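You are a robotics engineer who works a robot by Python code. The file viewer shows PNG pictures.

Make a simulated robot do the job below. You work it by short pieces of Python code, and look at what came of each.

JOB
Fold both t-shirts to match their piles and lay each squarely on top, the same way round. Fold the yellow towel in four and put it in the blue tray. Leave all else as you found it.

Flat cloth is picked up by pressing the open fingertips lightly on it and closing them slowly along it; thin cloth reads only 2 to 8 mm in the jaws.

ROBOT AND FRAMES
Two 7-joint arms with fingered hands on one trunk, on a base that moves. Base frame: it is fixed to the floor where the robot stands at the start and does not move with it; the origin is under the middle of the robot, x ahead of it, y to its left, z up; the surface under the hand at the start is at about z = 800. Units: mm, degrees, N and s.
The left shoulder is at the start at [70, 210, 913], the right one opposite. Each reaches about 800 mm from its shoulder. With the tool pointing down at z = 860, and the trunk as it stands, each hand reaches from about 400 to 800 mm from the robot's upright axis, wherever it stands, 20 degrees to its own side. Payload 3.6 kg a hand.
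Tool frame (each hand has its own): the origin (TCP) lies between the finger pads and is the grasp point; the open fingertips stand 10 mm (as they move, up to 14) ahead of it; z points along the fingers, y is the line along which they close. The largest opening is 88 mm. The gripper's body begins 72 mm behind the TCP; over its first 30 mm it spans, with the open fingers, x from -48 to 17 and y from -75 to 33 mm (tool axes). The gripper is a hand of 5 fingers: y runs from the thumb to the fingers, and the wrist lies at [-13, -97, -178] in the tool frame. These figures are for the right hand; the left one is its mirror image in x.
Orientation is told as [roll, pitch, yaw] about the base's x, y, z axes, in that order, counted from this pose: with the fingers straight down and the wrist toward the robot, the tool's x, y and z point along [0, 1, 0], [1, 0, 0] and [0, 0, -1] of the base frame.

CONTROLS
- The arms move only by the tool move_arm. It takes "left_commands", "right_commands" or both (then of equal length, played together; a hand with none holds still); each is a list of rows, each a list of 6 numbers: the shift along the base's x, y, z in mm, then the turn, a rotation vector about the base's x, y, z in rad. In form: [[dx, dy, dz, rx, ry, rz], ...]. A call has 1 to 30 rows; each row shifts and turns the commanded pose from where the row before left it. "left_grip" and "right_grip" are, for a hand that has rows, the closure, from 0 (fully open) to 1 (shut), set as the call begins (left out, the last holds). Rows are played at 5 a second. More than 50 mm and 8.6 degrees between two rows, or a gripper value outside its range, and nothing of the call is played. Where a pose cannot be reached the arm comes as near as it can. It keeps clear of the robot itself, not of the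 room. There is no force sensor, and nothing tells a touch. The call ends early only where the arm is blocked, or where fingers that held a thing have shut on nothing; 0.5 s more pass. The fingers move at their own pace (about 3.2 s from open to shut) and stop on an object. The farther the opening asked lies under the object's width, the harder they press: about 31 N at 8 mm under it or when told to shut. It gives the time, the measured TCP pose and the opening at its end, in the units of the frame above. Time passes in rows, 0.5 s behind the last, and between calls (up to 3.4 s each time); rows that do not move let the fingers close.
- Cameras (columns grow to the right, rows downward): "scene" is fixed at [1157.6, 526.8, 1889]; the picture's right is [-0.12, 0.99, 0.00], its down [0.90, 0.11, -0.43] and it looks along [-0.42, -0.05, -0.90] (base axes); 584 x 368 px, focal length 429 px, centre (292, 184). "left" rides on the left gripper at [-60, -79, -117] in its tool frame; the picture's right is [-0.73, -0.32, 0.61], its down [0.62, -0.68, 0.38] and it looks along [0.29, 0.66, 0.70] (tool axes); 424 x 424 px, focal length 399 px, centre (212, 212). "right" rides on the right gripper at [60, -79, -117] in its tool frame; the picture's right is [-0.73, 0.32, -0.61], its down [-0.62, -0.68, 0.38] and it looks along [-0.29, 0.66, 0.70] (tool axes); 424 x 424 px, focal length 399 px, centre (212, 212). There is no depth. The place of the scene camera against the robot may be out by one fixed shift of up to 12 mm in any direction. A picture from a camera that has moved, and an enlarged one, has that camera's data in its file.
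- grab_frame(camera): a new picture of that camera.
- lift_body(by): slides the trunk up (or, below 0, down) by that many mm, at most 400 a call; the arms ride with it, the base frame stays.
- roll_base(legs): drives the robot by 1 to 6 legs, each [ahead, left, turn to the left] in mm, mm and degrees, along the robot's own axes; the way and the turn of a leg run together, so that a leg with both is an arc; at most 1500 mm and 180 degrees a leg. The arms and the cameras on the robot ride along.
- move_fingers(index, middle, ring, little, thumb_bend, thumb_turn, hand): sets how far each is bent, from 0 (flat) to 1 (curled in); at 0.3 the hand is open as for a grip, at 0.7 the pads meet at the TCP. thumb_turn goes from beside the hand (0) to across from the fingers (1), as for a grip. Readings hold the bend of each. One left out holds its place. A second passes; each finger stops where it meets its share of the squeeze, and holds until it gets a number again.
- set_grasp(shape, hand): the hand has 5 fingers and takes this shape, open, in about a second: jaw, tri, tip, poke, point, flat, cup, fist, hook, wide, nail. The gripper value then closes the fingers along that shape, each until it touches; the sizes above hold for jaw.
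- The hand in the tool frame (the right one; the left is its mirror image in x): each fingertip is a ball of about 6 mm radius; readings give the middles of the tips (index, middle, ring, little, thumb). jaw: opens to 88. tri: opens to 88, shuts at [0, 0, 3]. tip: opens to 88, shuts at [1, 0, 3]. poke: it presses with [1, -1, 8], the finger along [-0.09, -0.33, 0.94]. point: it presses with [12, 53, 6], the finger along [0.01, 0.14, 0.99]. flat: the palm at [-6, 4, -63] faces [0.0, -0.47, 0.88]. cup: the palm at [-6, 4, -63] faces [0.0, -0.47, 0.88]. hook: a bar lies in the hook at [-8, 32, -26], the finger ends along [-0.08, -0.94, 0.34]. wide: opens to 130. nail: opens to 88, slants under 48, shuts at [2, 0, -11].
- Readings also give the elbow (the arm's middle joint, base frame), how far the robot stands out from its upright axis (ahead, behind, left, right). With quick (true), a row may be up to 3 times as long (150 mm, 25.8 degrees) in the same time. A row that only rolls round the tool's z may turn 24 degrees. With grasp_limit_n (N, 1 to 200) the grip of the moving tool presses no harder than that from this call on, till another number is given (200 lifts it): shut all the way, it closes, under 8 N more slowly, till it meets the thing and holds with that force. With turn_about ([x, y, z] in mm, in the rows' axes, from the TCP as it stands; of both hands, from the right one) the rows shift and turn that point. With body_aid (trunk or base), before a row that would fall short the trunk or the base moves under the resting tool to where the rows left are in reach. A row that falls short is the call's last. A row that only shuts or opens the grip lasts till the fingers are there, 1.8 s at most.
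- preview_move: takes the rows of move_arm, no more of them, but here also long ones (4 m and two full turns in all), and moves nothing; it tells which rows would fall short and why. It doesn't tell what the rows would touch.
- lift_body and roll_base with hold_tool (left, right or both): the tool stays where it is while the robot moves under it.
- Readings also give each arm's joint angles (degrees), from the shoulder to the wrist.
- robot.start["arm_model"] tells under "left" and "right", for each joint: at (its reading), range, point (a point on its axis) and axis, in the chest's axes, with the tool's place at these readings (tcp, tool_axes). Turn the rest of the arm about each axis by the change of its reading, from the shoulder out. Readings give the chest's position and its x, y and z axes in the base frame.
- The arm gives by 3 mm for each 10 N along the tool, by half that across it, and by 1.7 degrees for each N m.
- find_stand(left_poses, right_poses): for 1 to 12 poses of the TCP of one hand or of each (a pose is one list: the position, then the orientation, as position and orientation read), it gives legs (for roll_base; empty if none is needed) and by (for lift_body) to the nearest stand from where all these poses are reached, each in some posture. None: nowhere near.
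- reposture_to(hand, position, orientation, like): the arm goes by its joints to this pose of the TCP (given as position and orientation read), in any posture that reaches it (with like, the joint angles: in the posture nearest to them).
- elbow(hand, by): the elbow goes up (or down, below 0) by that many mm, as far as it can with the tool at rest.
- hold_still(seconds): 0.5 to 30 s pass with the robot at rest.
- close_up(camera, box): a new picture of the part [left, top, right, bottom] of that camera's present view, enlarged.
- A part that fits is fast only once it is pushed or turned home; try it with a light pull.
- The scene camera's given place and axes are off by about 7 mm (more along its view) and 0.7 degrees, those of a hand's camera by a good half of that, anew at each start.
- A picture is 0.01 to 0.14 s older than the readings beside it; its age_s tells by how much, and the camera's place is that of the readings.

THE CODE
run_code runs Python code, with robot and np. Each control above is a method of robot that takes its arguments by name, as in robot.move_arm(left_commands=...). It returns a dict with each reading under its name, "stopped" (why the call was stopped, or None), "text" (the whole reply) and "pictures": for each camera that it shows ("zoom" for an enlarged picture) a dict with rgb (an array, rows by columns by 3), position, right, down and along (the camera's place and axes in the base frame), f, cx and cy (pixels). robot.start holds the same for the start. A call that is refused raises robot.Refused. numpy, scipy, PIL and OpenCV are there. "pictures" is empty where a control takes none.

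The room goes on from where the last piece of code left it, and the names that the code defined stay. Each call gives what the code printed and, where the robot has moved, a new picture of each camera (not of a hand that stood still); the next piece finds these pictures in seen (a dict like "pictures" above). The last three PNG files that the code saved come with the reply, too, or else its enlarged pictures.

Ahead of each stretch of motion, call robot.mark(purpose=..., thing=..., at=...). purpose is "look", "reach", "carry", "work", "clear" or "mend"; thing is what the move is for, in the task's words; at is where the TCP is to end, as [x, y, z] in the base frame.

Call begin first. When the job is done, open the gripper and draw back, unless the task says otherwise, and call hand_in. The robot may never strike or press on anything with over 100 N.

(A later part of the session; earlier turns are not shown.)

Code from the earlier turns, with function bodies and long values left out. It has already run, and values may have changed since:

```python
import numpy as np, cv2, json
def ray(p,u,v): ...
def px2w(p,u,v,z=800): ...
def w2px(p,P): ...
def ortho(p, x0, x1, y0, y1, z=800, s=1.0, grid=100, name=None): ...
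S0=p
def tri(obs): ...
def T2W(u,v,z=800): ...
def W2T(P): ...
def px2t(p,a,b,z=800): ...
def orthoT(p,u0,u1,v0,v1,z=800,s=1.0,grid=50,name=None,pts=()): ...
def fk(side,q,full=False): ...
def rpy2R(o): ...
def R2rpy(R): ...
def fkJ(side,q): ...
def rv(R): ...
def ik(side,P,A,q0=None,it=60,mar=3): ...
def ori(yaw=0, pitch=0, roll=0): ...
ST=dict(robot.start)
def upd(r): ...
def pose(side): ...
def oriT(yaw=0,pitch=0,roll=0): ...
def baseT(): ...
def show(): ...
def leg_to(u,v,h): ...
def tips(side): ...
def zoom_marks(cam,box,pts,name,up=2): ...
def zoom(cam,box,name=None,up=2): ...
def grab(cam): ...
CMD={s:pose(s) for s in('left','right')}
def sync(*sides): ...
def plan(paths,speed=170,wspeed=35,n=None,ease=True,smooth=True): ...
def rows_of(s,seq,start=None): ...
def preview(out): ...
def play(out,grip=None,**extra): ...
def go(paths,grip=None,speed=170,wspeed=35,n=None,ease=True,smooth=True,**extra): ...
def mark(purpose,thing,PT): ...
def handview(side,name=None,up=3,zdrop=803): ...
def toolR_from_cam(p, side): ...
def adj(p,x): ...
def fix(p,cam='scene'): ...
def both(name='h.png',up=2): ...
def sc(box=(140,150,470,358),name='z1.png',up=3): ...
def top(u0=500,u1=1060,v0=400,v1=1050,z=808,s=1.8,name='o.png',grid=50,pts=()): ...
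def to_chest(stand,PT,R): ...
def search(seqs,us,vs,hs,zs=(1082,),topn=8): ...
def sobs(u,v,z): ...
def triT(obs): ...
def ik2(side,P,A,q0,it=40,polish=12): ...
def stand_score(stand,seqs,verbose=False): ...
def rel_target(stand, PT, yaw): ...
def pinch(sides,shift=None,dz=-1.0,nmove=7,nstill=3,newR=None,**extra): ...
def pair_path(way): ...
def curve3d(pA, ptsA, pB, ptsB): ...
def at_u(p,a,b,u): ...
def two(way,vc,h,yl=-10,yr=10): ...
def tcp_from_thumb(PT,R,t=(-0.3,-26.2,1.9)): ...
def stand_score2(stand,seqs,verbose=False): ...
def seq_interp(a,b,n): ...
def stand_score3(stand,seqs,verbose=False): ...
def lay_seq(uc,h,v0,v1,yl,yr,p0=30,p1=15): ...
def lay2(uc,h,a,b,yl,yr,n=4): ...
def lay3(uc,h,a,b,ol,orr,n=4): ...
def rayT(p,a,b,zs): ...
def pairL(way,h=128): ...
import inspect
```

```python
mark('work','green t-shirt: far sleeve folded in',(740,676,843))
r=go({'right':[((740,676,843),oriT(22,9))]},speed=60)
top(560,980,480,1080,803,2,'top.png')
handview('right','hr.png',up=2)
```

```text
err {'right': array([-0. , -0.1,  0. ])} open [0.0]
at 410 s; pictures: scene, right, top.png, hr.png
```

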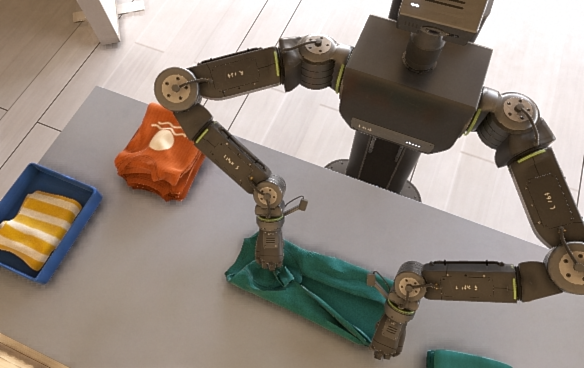

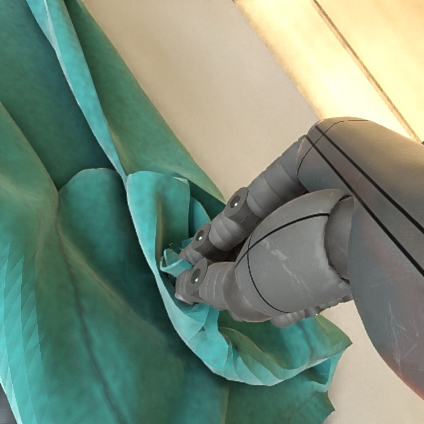

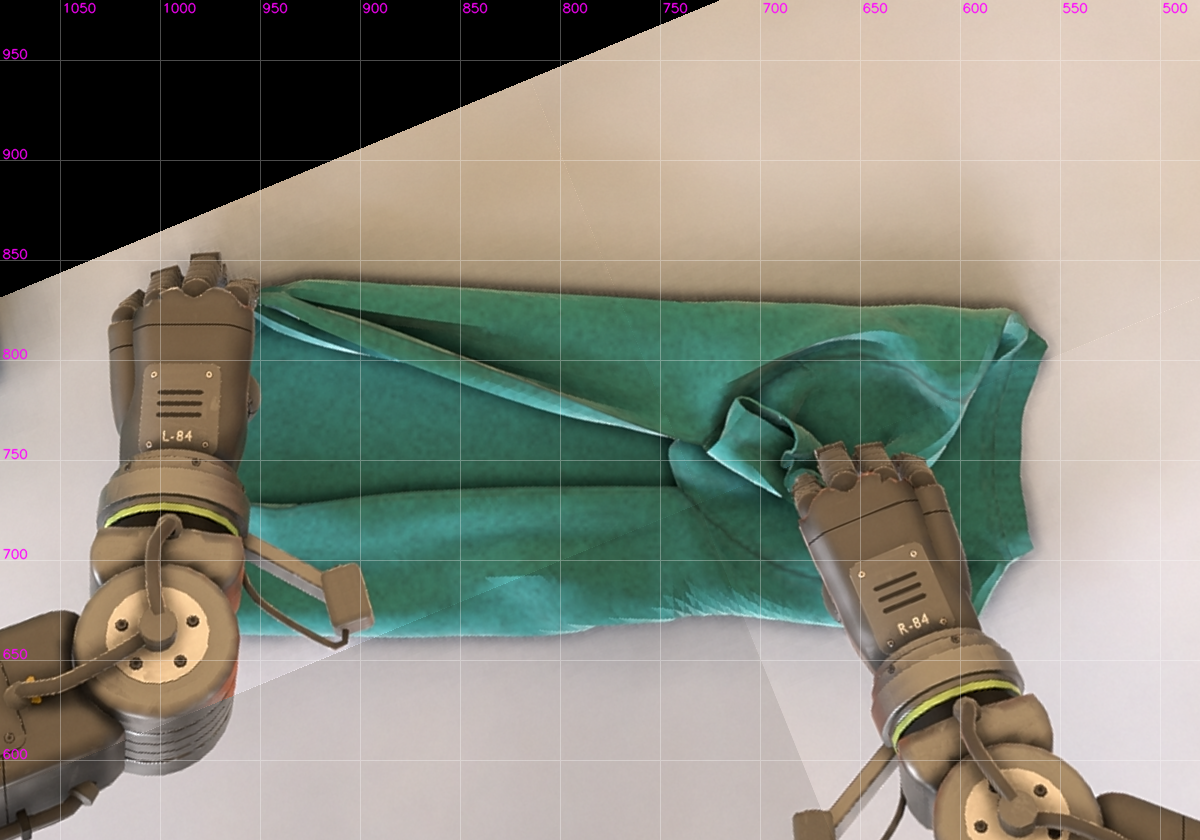

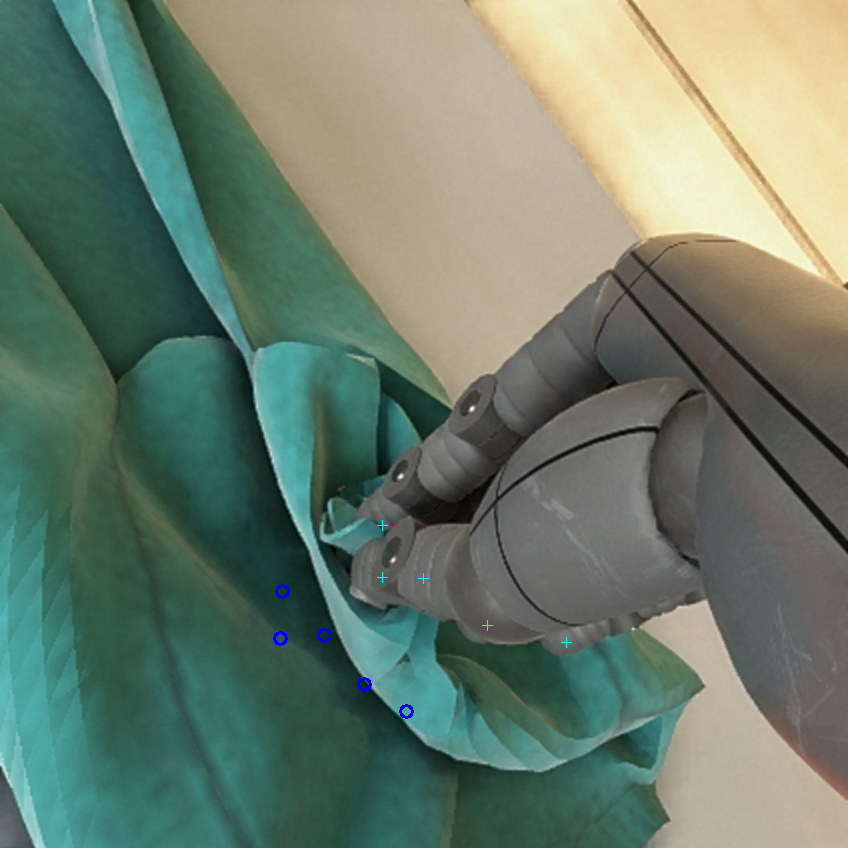

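```python
mark('mend','green t-shirt: far fold line back out',(770,678,850))
r=go({'right':[((770,678,850),oriT(22,11))]},speed=60)
top(560,980,480,1080,803,2,'top.png')
handview('right','hr.png',up=2)
```

```text
err {'right': array([-0.2,  0.2, -0.1])} open [0.0]
at 411 s; pictures: scene, right, top.png, hr.png
```

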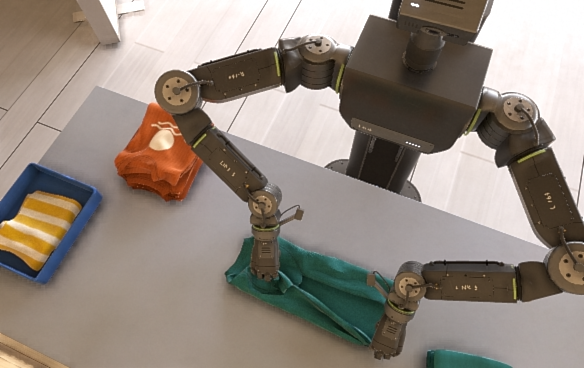

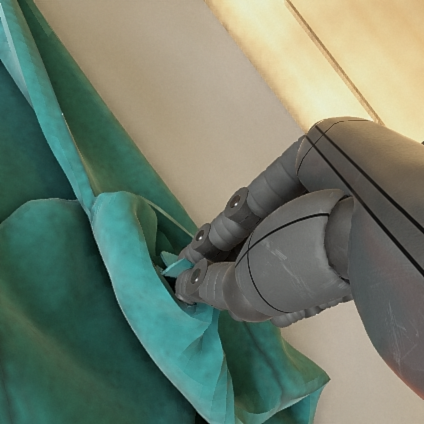

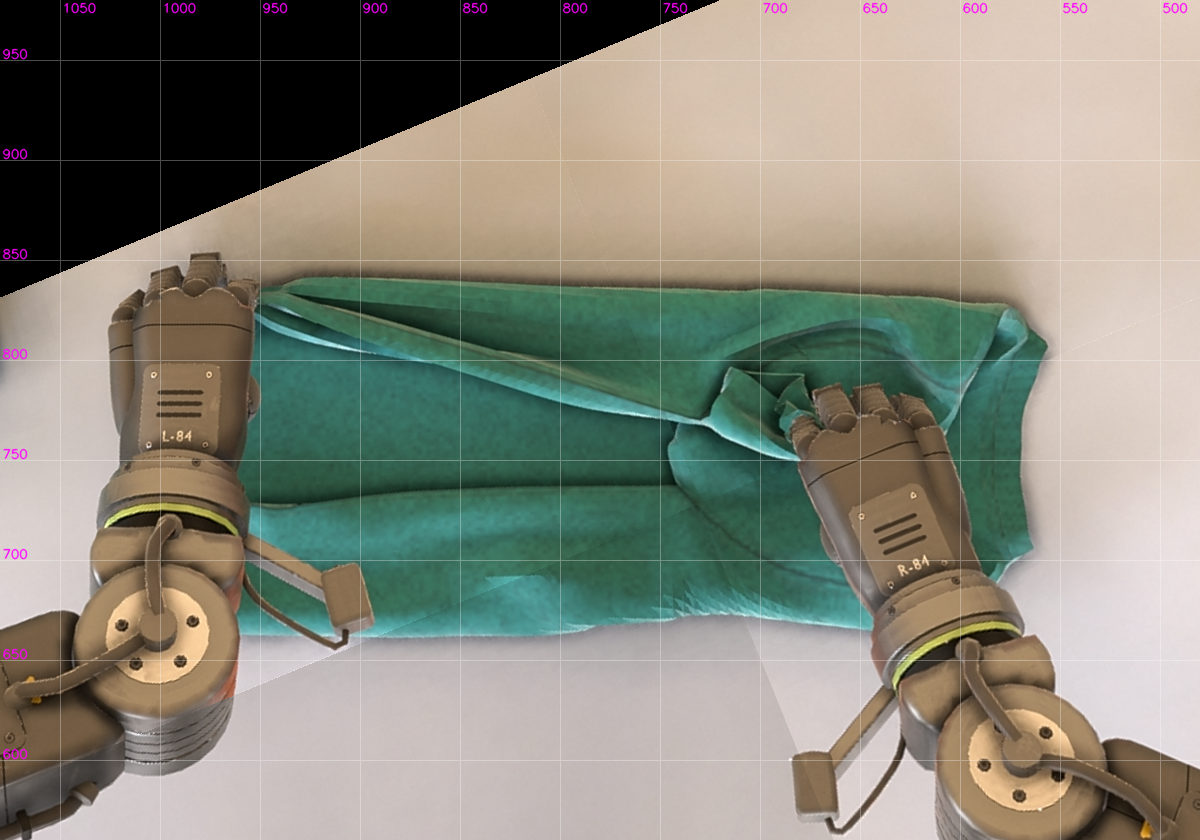

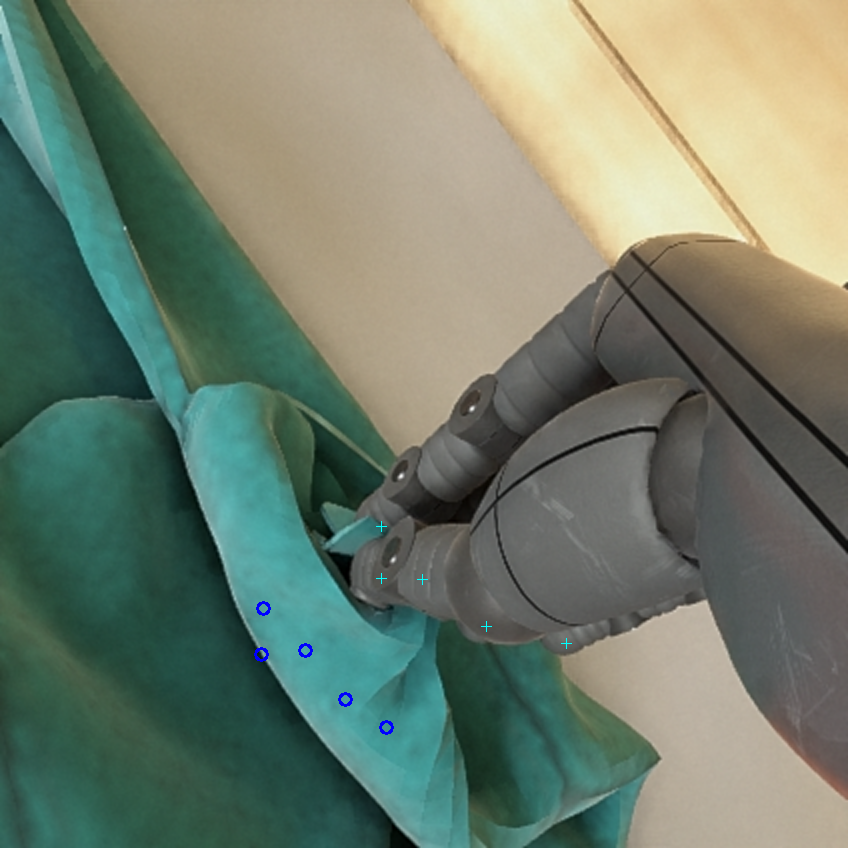

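```python
mark('mend','green t-shirt: open the far sleeve fold again',(890,684,905))
out=plan({'right':[((805,680,895),oriT(22,14)),((850,682,922),oriT(22,18)),((890,684,905),oriT(22,20))]},speed=110)
print(preview(out)['text'][:200])
r=play(out)
top(560,980,480,1080,803,2,'top.png')
both('h.png')
```

```text
every row is in reach
right fingertips at the last pose, as now bent (base frame): [[1045.0, 427.0, 902.0], [1044.0, 413.0, 901.0], [1041.0, 399.0, 904.0], [1041.0, 385.0, 914.0], [1036.0, 422.0, 900.0]]
every row is in reach
right fingertips at the last pose, as now bent (base frame): [[1045.0, 427.0, 902.0], [1044.0, 413.0, 901.0], [1041.0, 399.0, 904.0], [1041.0, 385.0, 914.0], [1036.0, 422.0, 900.
err {'right': array([-0.5,  0.4, -0.1])} open [0.0]
at 417 s; pictures: scene, right, top.png, h.png
```

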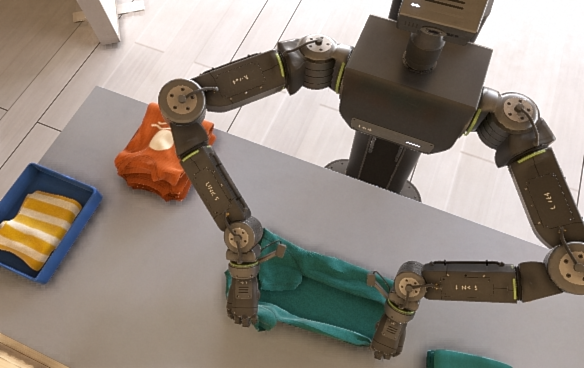

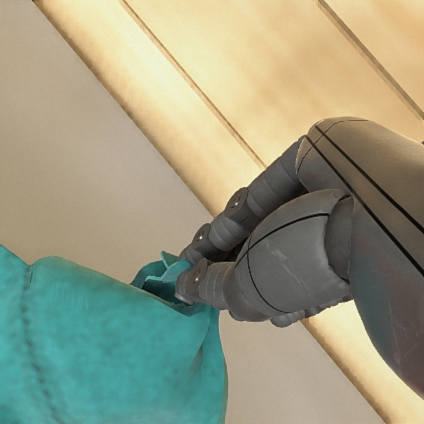

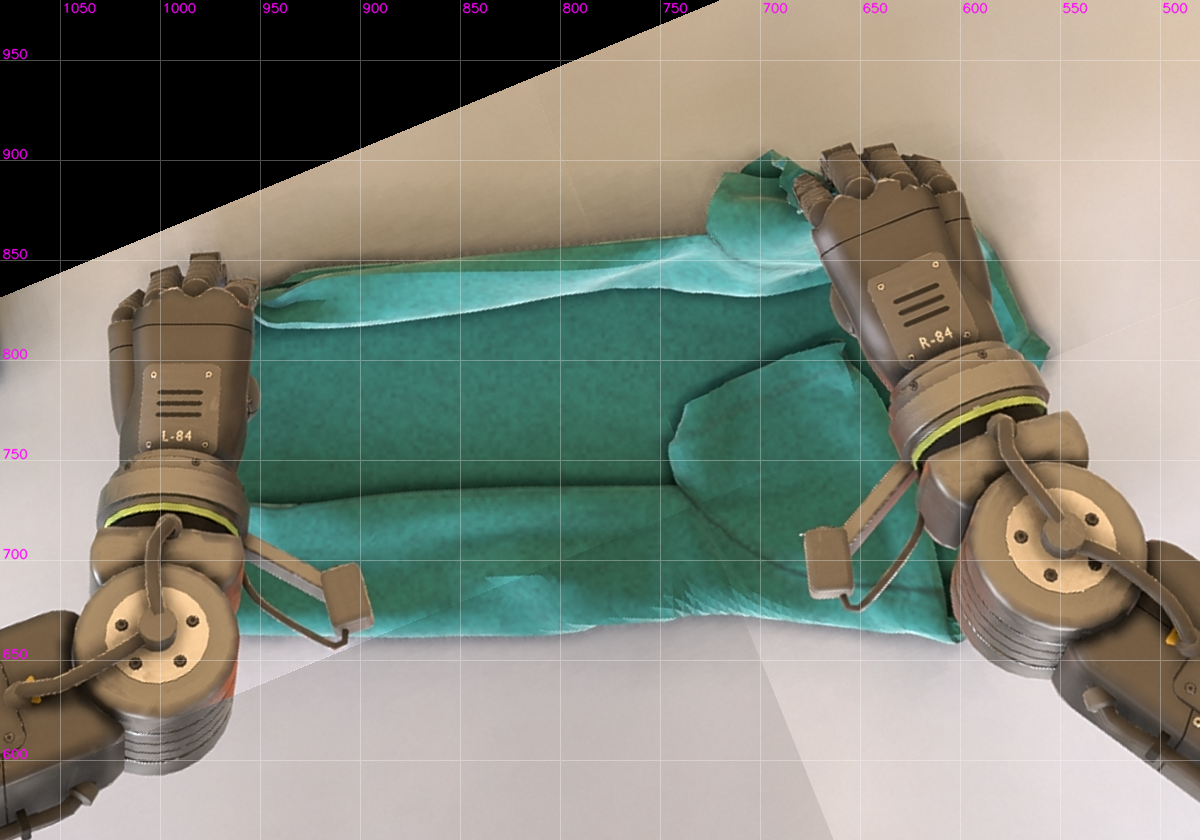

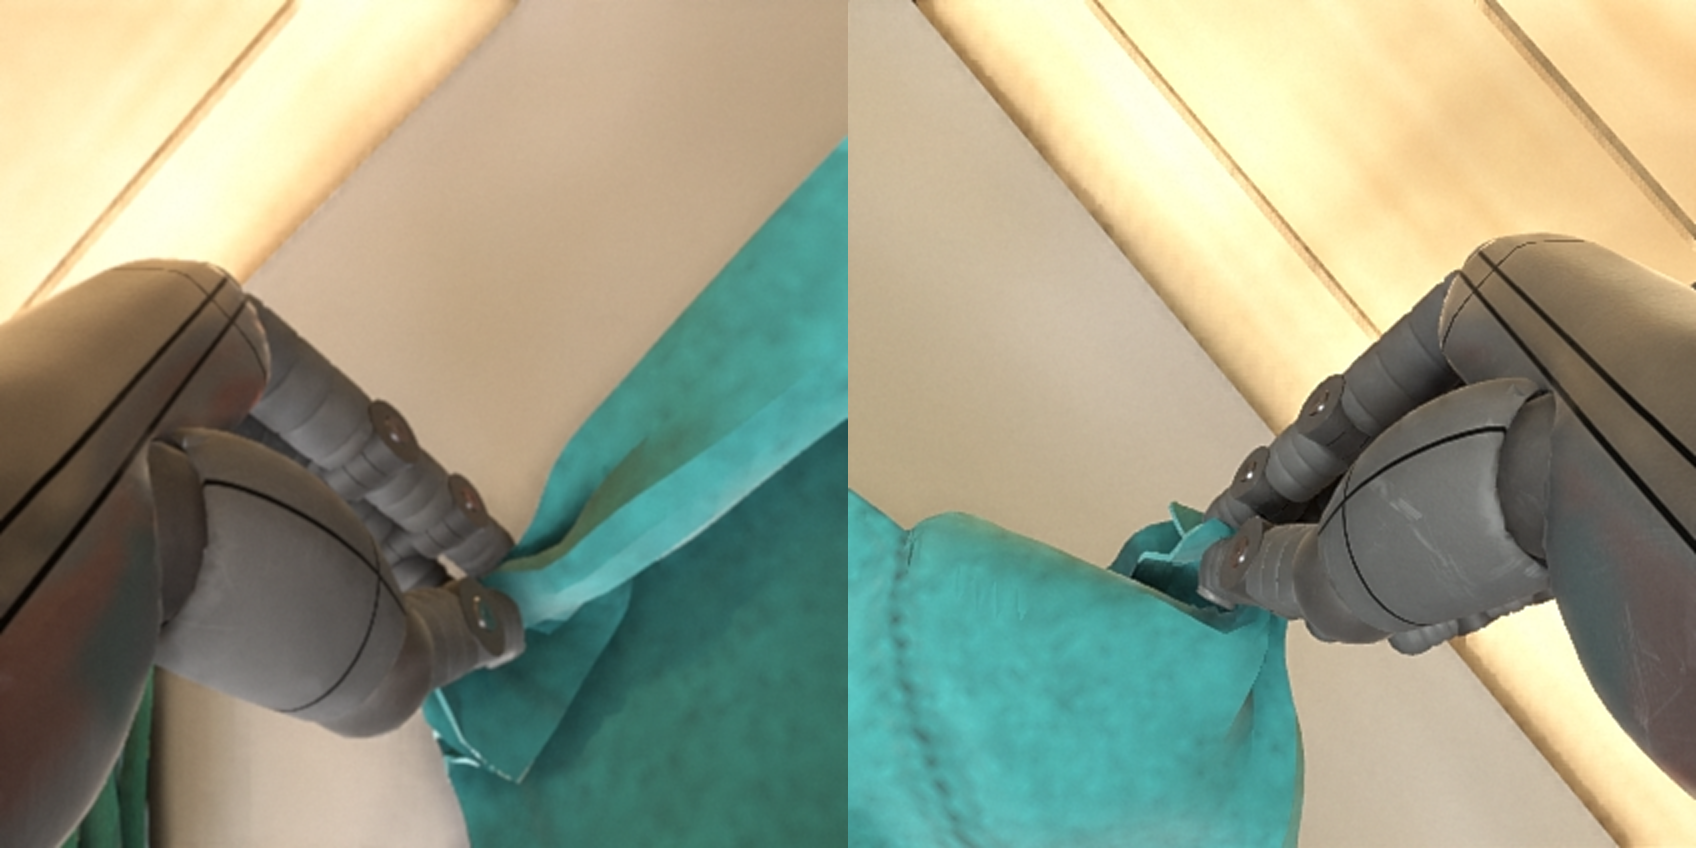

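```python
mark('work','green t-shirt: far sleeve folded in',(795,680,872))
out=plan({'right':[((845,682,902),oriT(22,28)),((795,680,872),oriT(22,34))]},speed=100)
t=preview(out)['text']
if 'every row is in reach' in t:
    r=play(out)
top(560,980,480,1080,803,2,'top.png')
both('h.png')
```

```text
every row is in reach
right fingertips at the last pose, as now bent (base frame): [[953.0, 449.0, 871.0], [952.0, 435.0, 868.0], [949.0, 420.0, 871.0], [946.0, 407.0, 880.0], [944.0, 444.0, 866.0]]
err {'right': array([-0.3,  0.6,  0.1])} open [0.0]
at 423 s; pictures: scene, right, top.png, h.png
```

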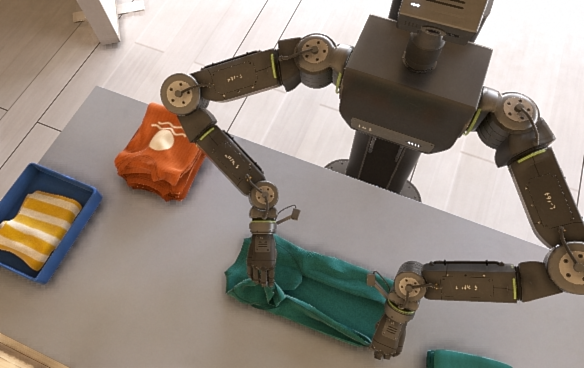

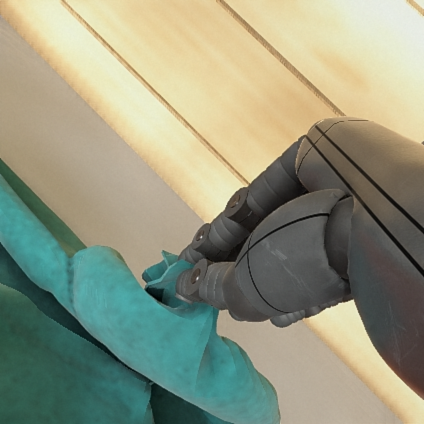

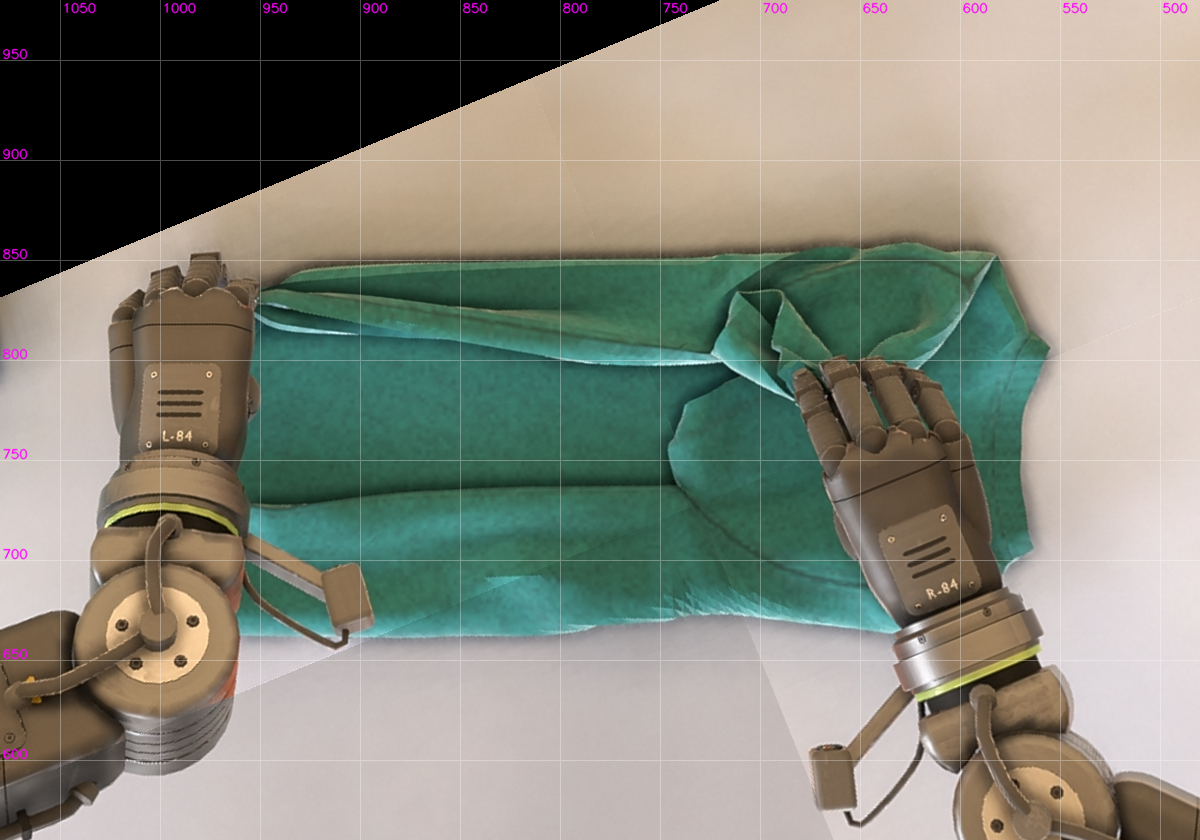

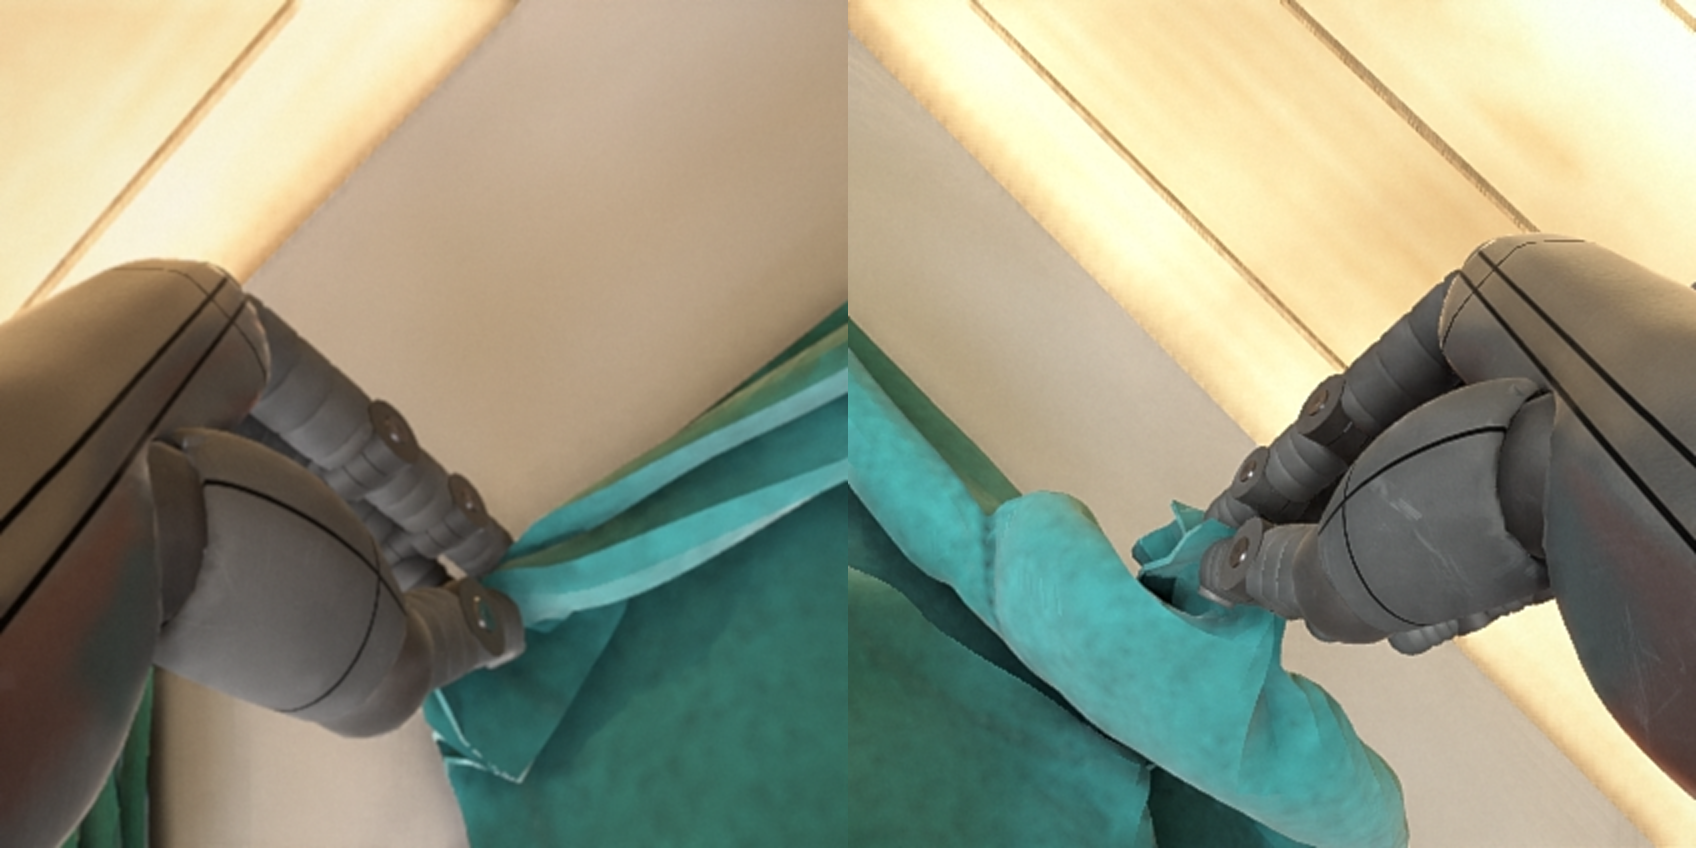

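```python
mark('work','green t-shirt: far side laid down',(779,679,858))
r=go({'right':[((780,679,858),oriT(22,20))]},speed=80)
mark('clear','green t-shirt: let go of the far side',(764,675,850))
r=go({'right':[((764,675,850),oriT(20,8))],'left':[((812,959,827),oriT(0,4))]},grip={'left':0.55,'right':0.55},n=8,ease=False)
top(560,980,480,1080,803,2,'top.png')
both('h.png')
```

```text
err {'right': array([-0.3,  0.5,  0.1])} open [0.0]
err {'right': array([-0.8,  0.6, -0.3]), 'left': array([ 0.9, -0.2, -0.8])} open [39.2, 40.0]
at 426 s; pictures: scene, right, left, top.png, h.png
```

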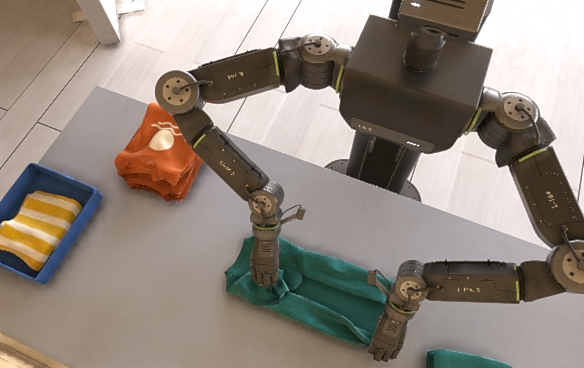

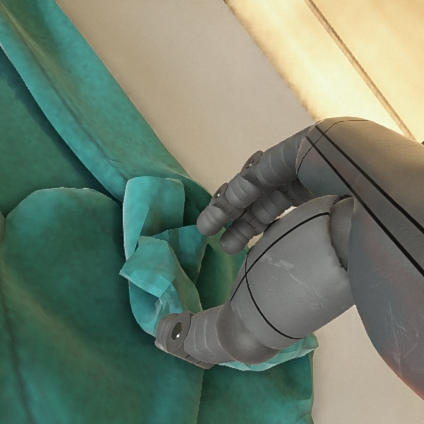

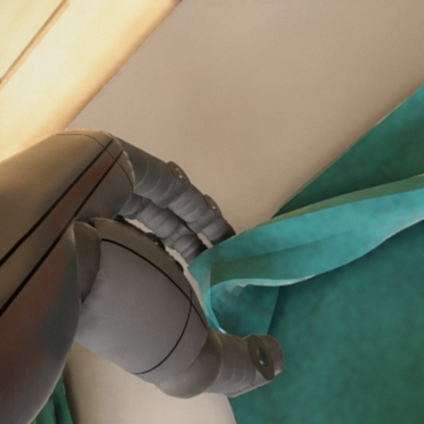

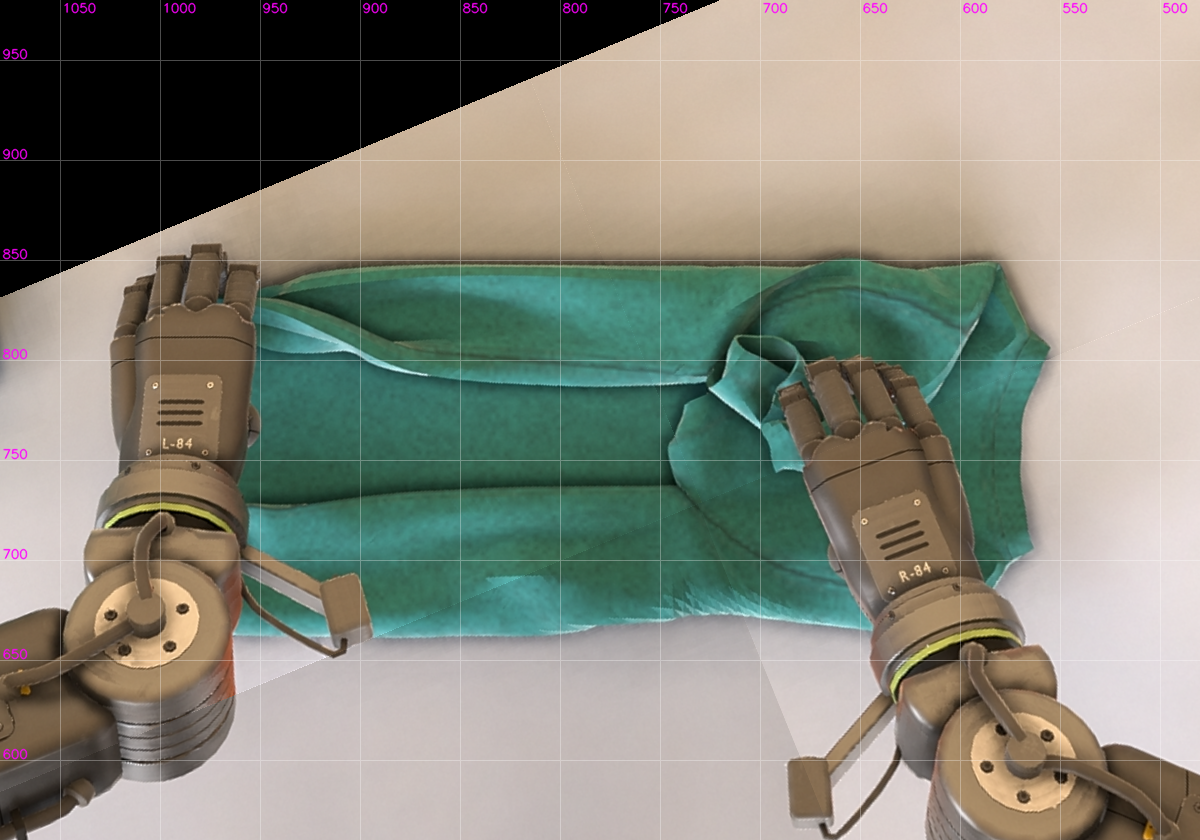

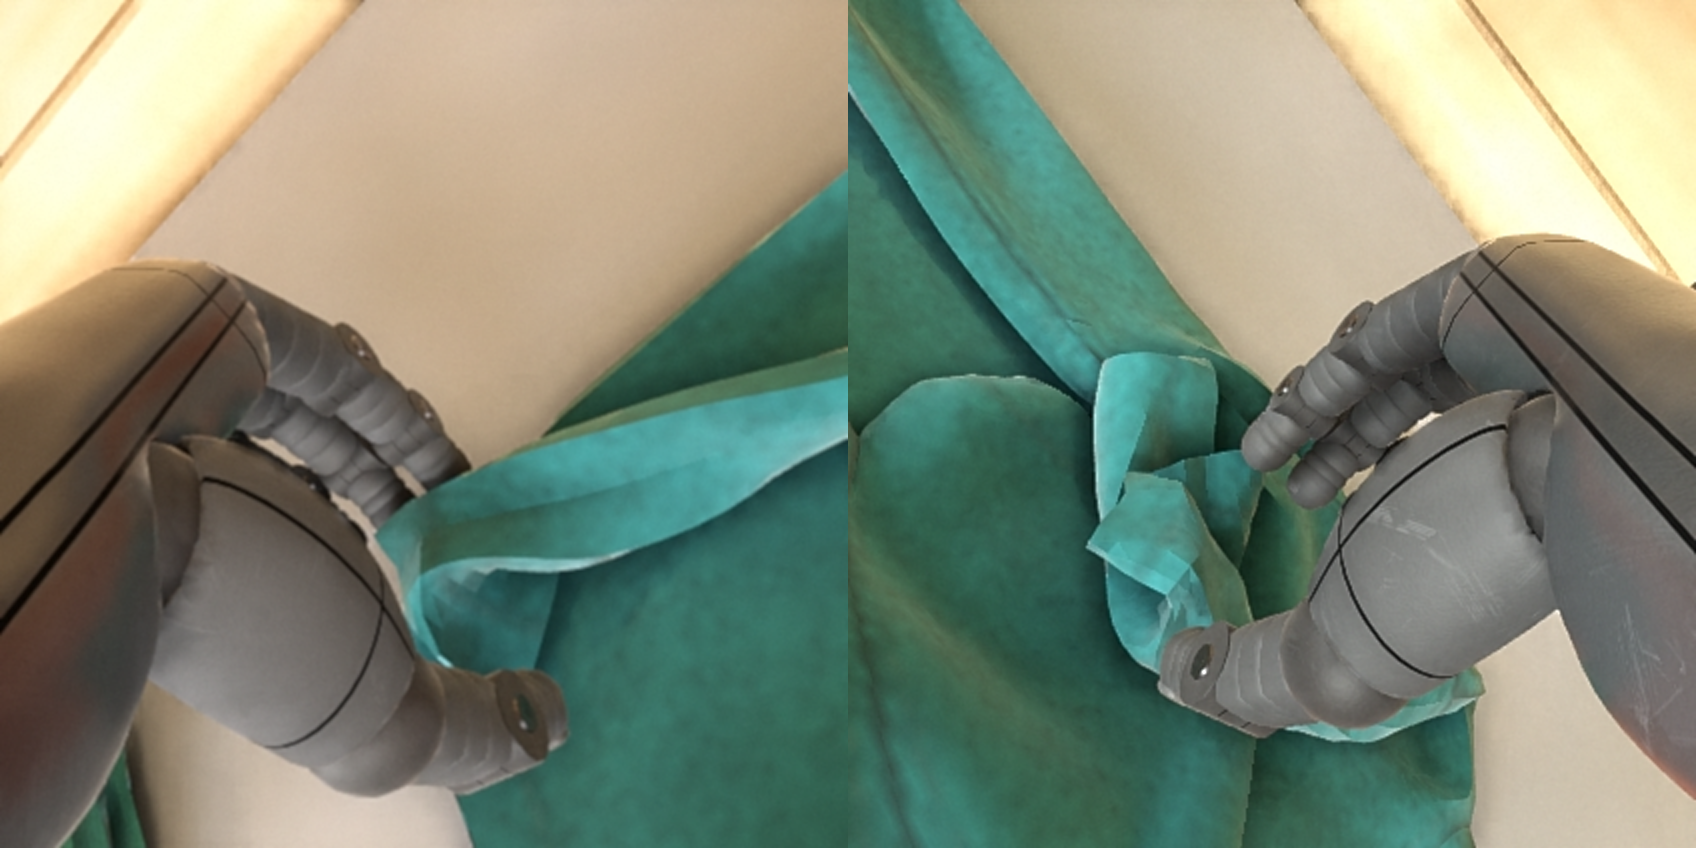

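```python
pl=zoom('left',[150,170,390,410],'zl.png',up=2)
pr=zoom('right',[80,140,340,400],'zr.png',up=2)
S=fix(S0)
print(w2px(S,np.array([T2W(780,690,820),T2W(820,960,820)])))
ps=zoom('scene',[215,245,315,325],'zs.png',up=2)
print(W2T(tips('left')).round(), W2T(tips('right')).round())
```

```text
[[276.76523377 281.55833682]
 [375.83127135 341.41049801]]
[[839. 954. 825.]
 [839. 968. 824.]
 [839. 982. 828.]
 [840. 994. 838.]
 [786. 958. 822.]] [[786. 689. 851.]
 [791. 676. 850.]
 [795. 663. 853.]
 [800. 650. 864.]
 [739. 667. 843.]]
at 426 s; pictures: zl.png, zr.png, zs.png
```

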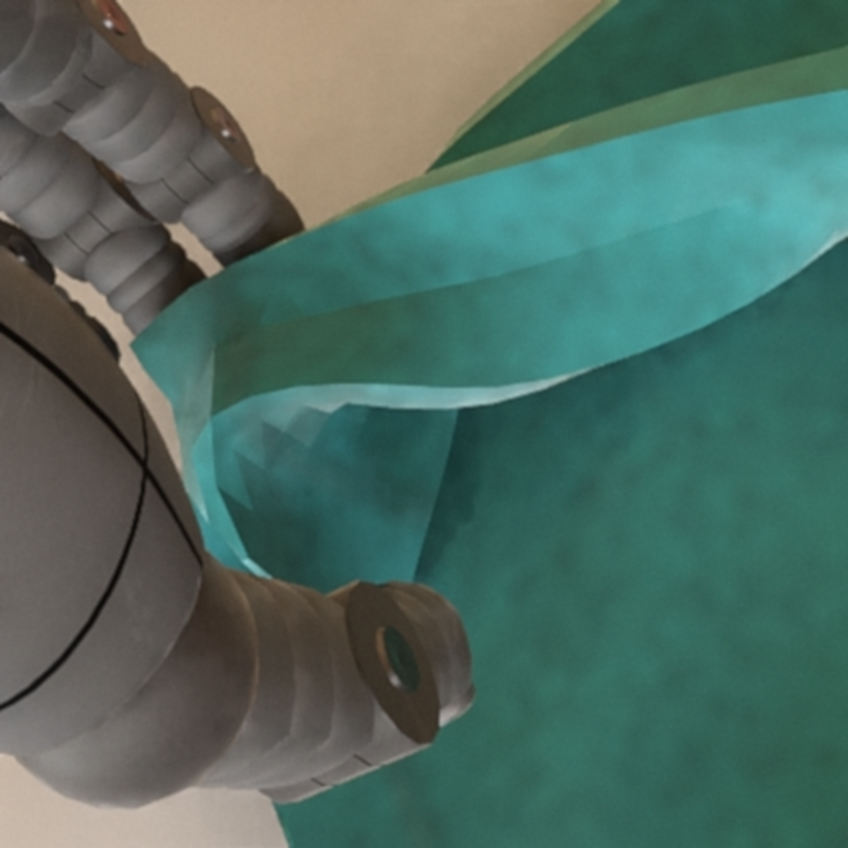

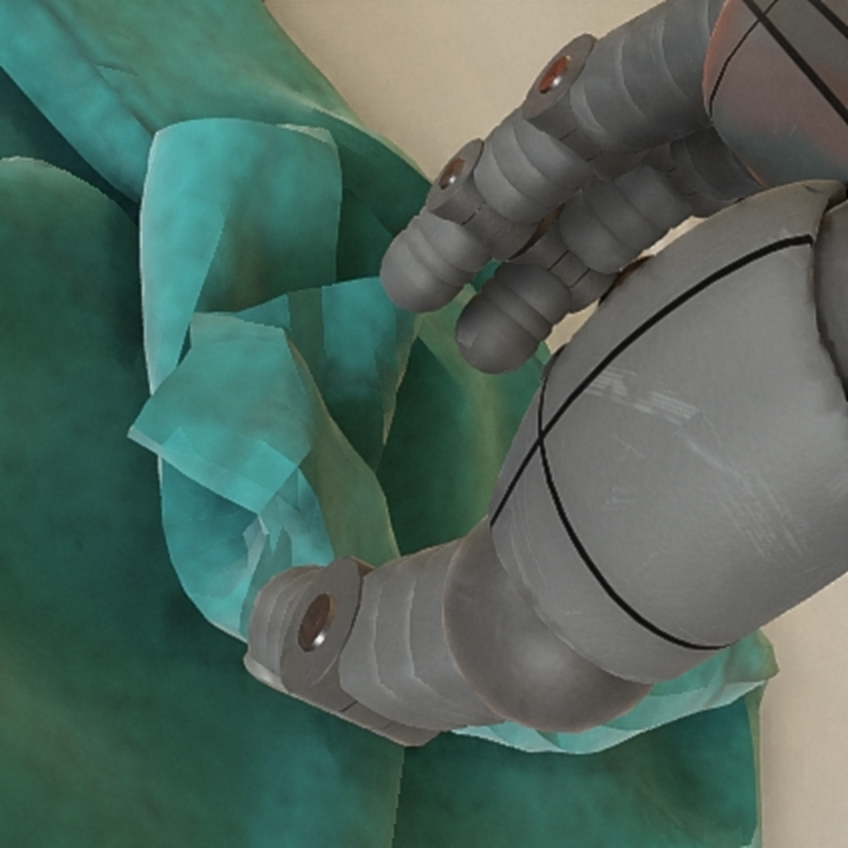

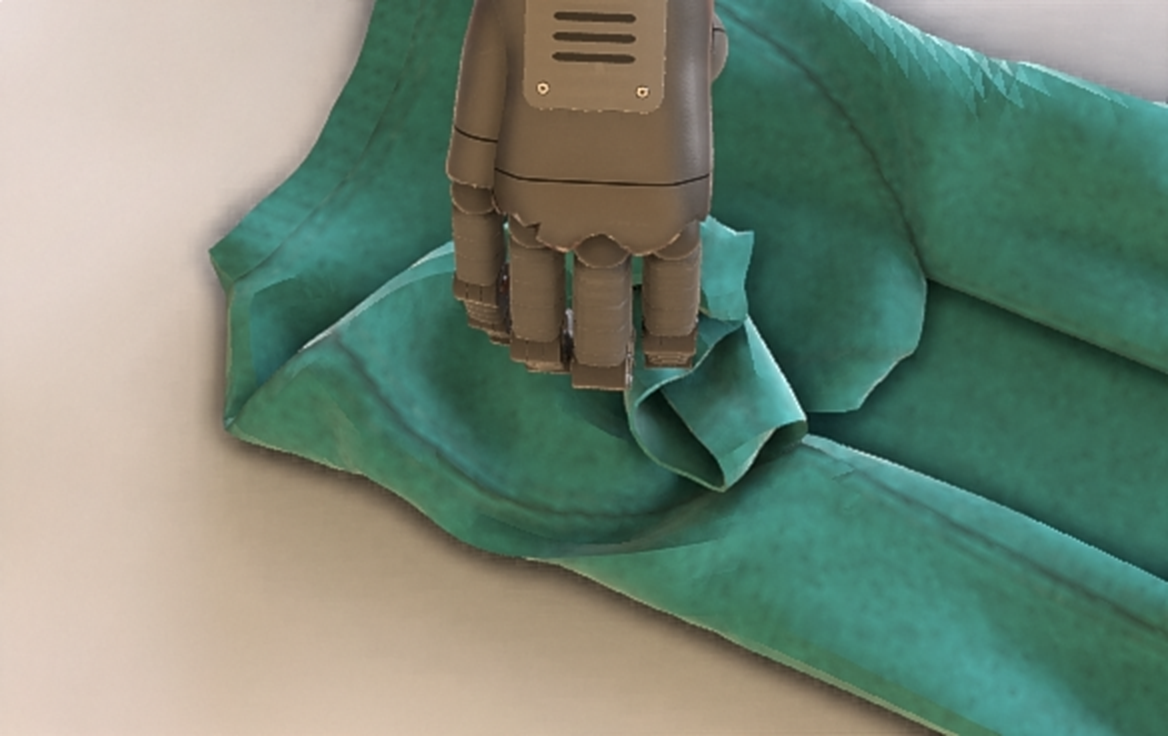

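```python
mark('work','green t-shirt: lay the far cuff flat',(742,682,834))
r=go({'right':[((760,680,838),oriT(12,2)),((742,682,834),oriT(8,0))],'left':[((816,959,842),oriT(0,4)),((818,957,865),oriT(-3,4))]},n=6)
top(560,980,480,1080,803,2,'top.png')
both('h.png')
```

```text
err {'right': array([-0.8,  0.8, -0.3]), 'left': array([ 0.2, -0. , -0.9])} open [39.2, 40.0]
at 428 s; pictures: scene, right, left, top.png, h.png
```

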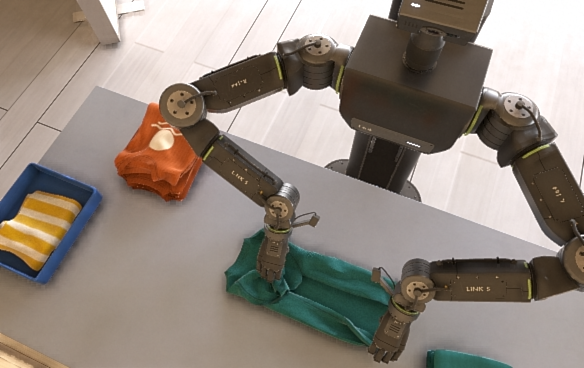

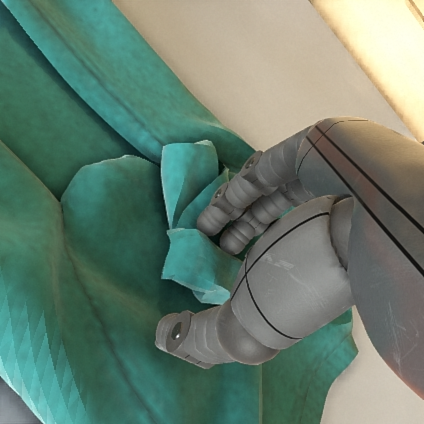

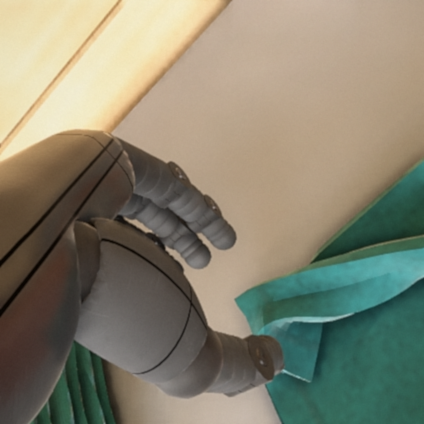

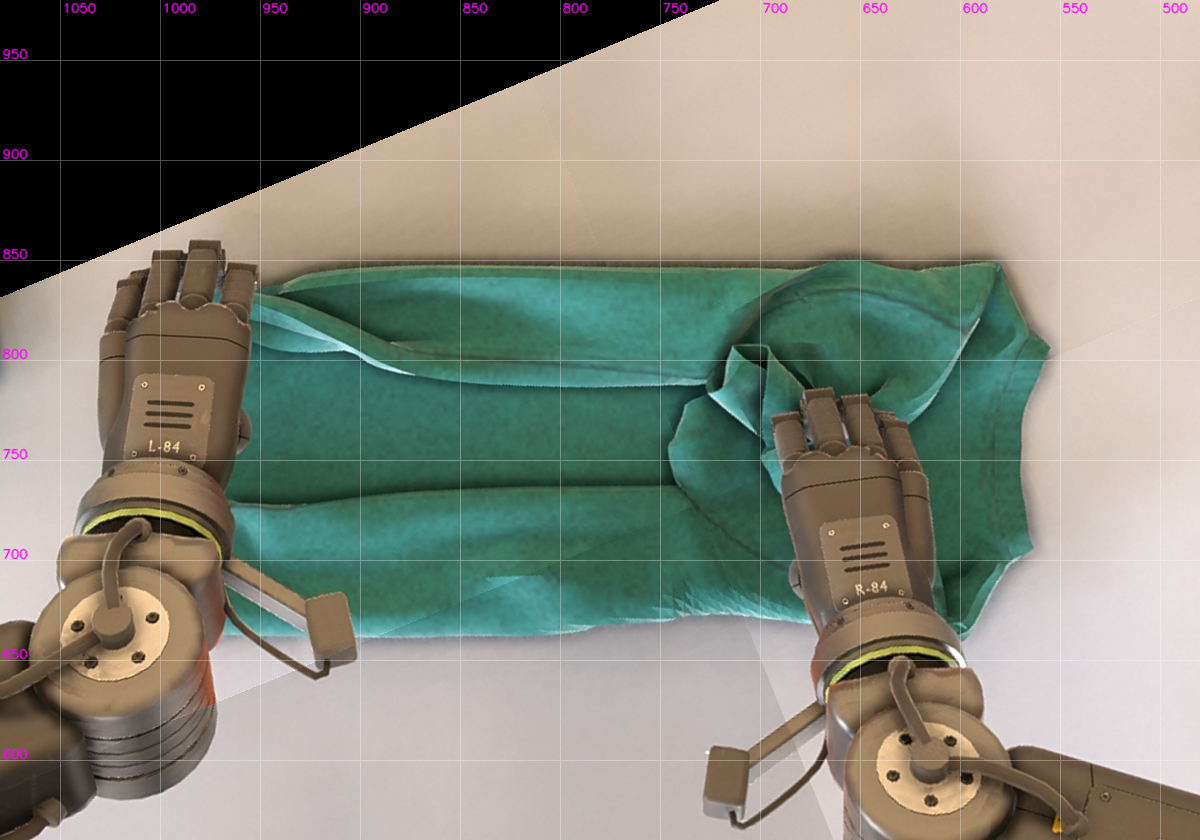

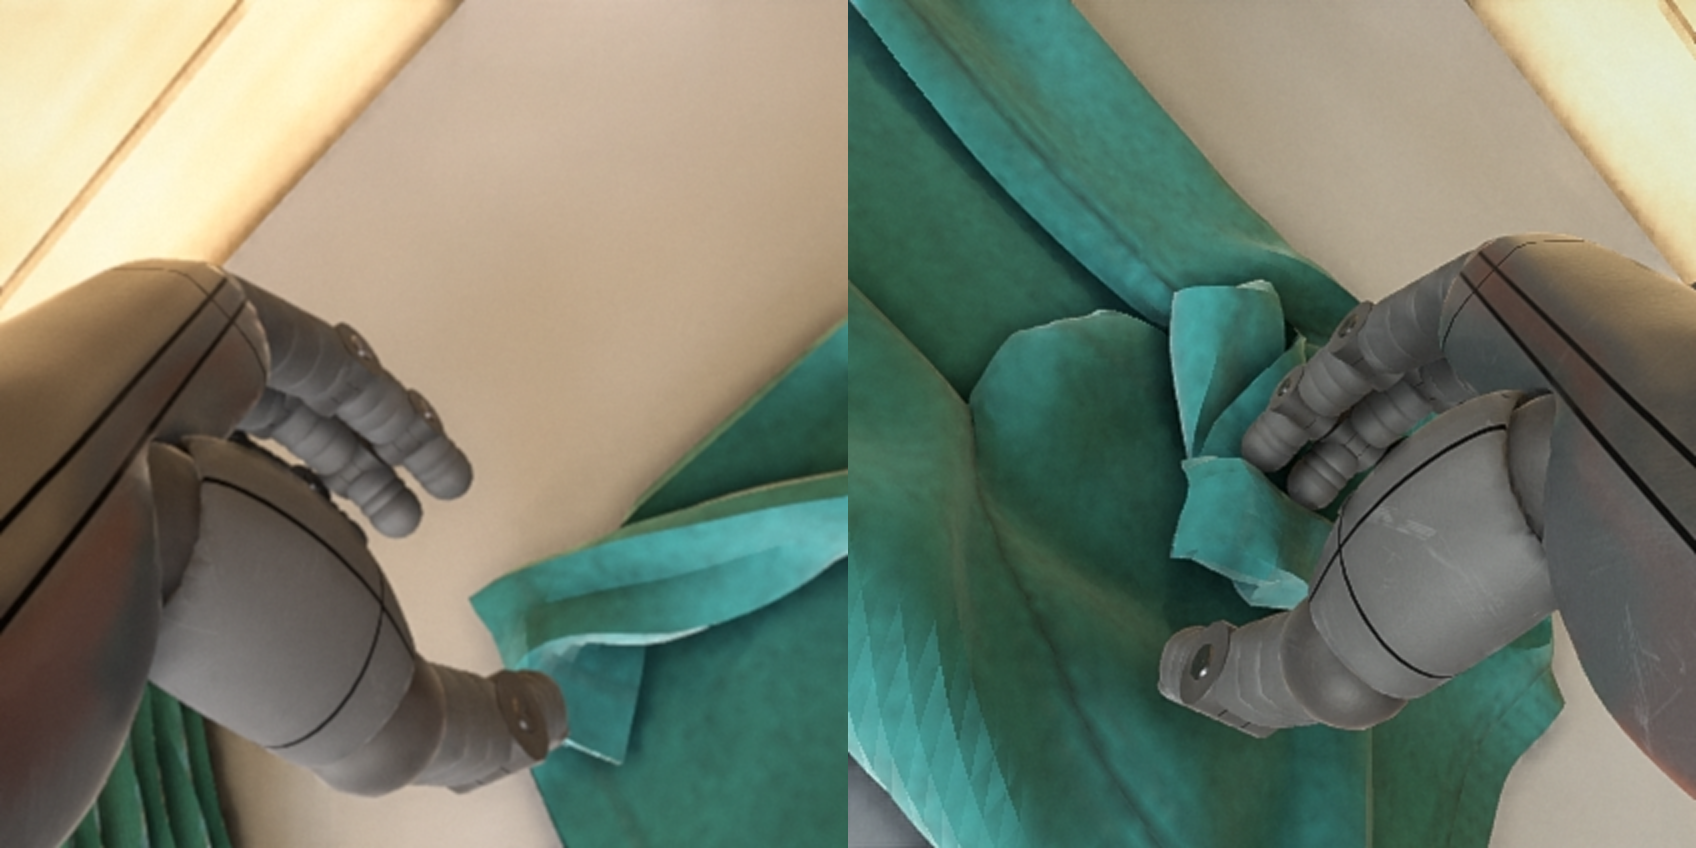

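```python
mark('work','green t-shirt: lay the far cuff flat',(710,684,830))
r=go({'right':[((710,684,830),oriT(6,0))]},n=5)
top(560,980,480,1080,803,2,'top.png')
both('h.png')
```

```text
err {'right': array([-1.1,  0.6, -0.1])} open [39.2]
at 429 s; pictures: scene, right, top.png, h.png
```

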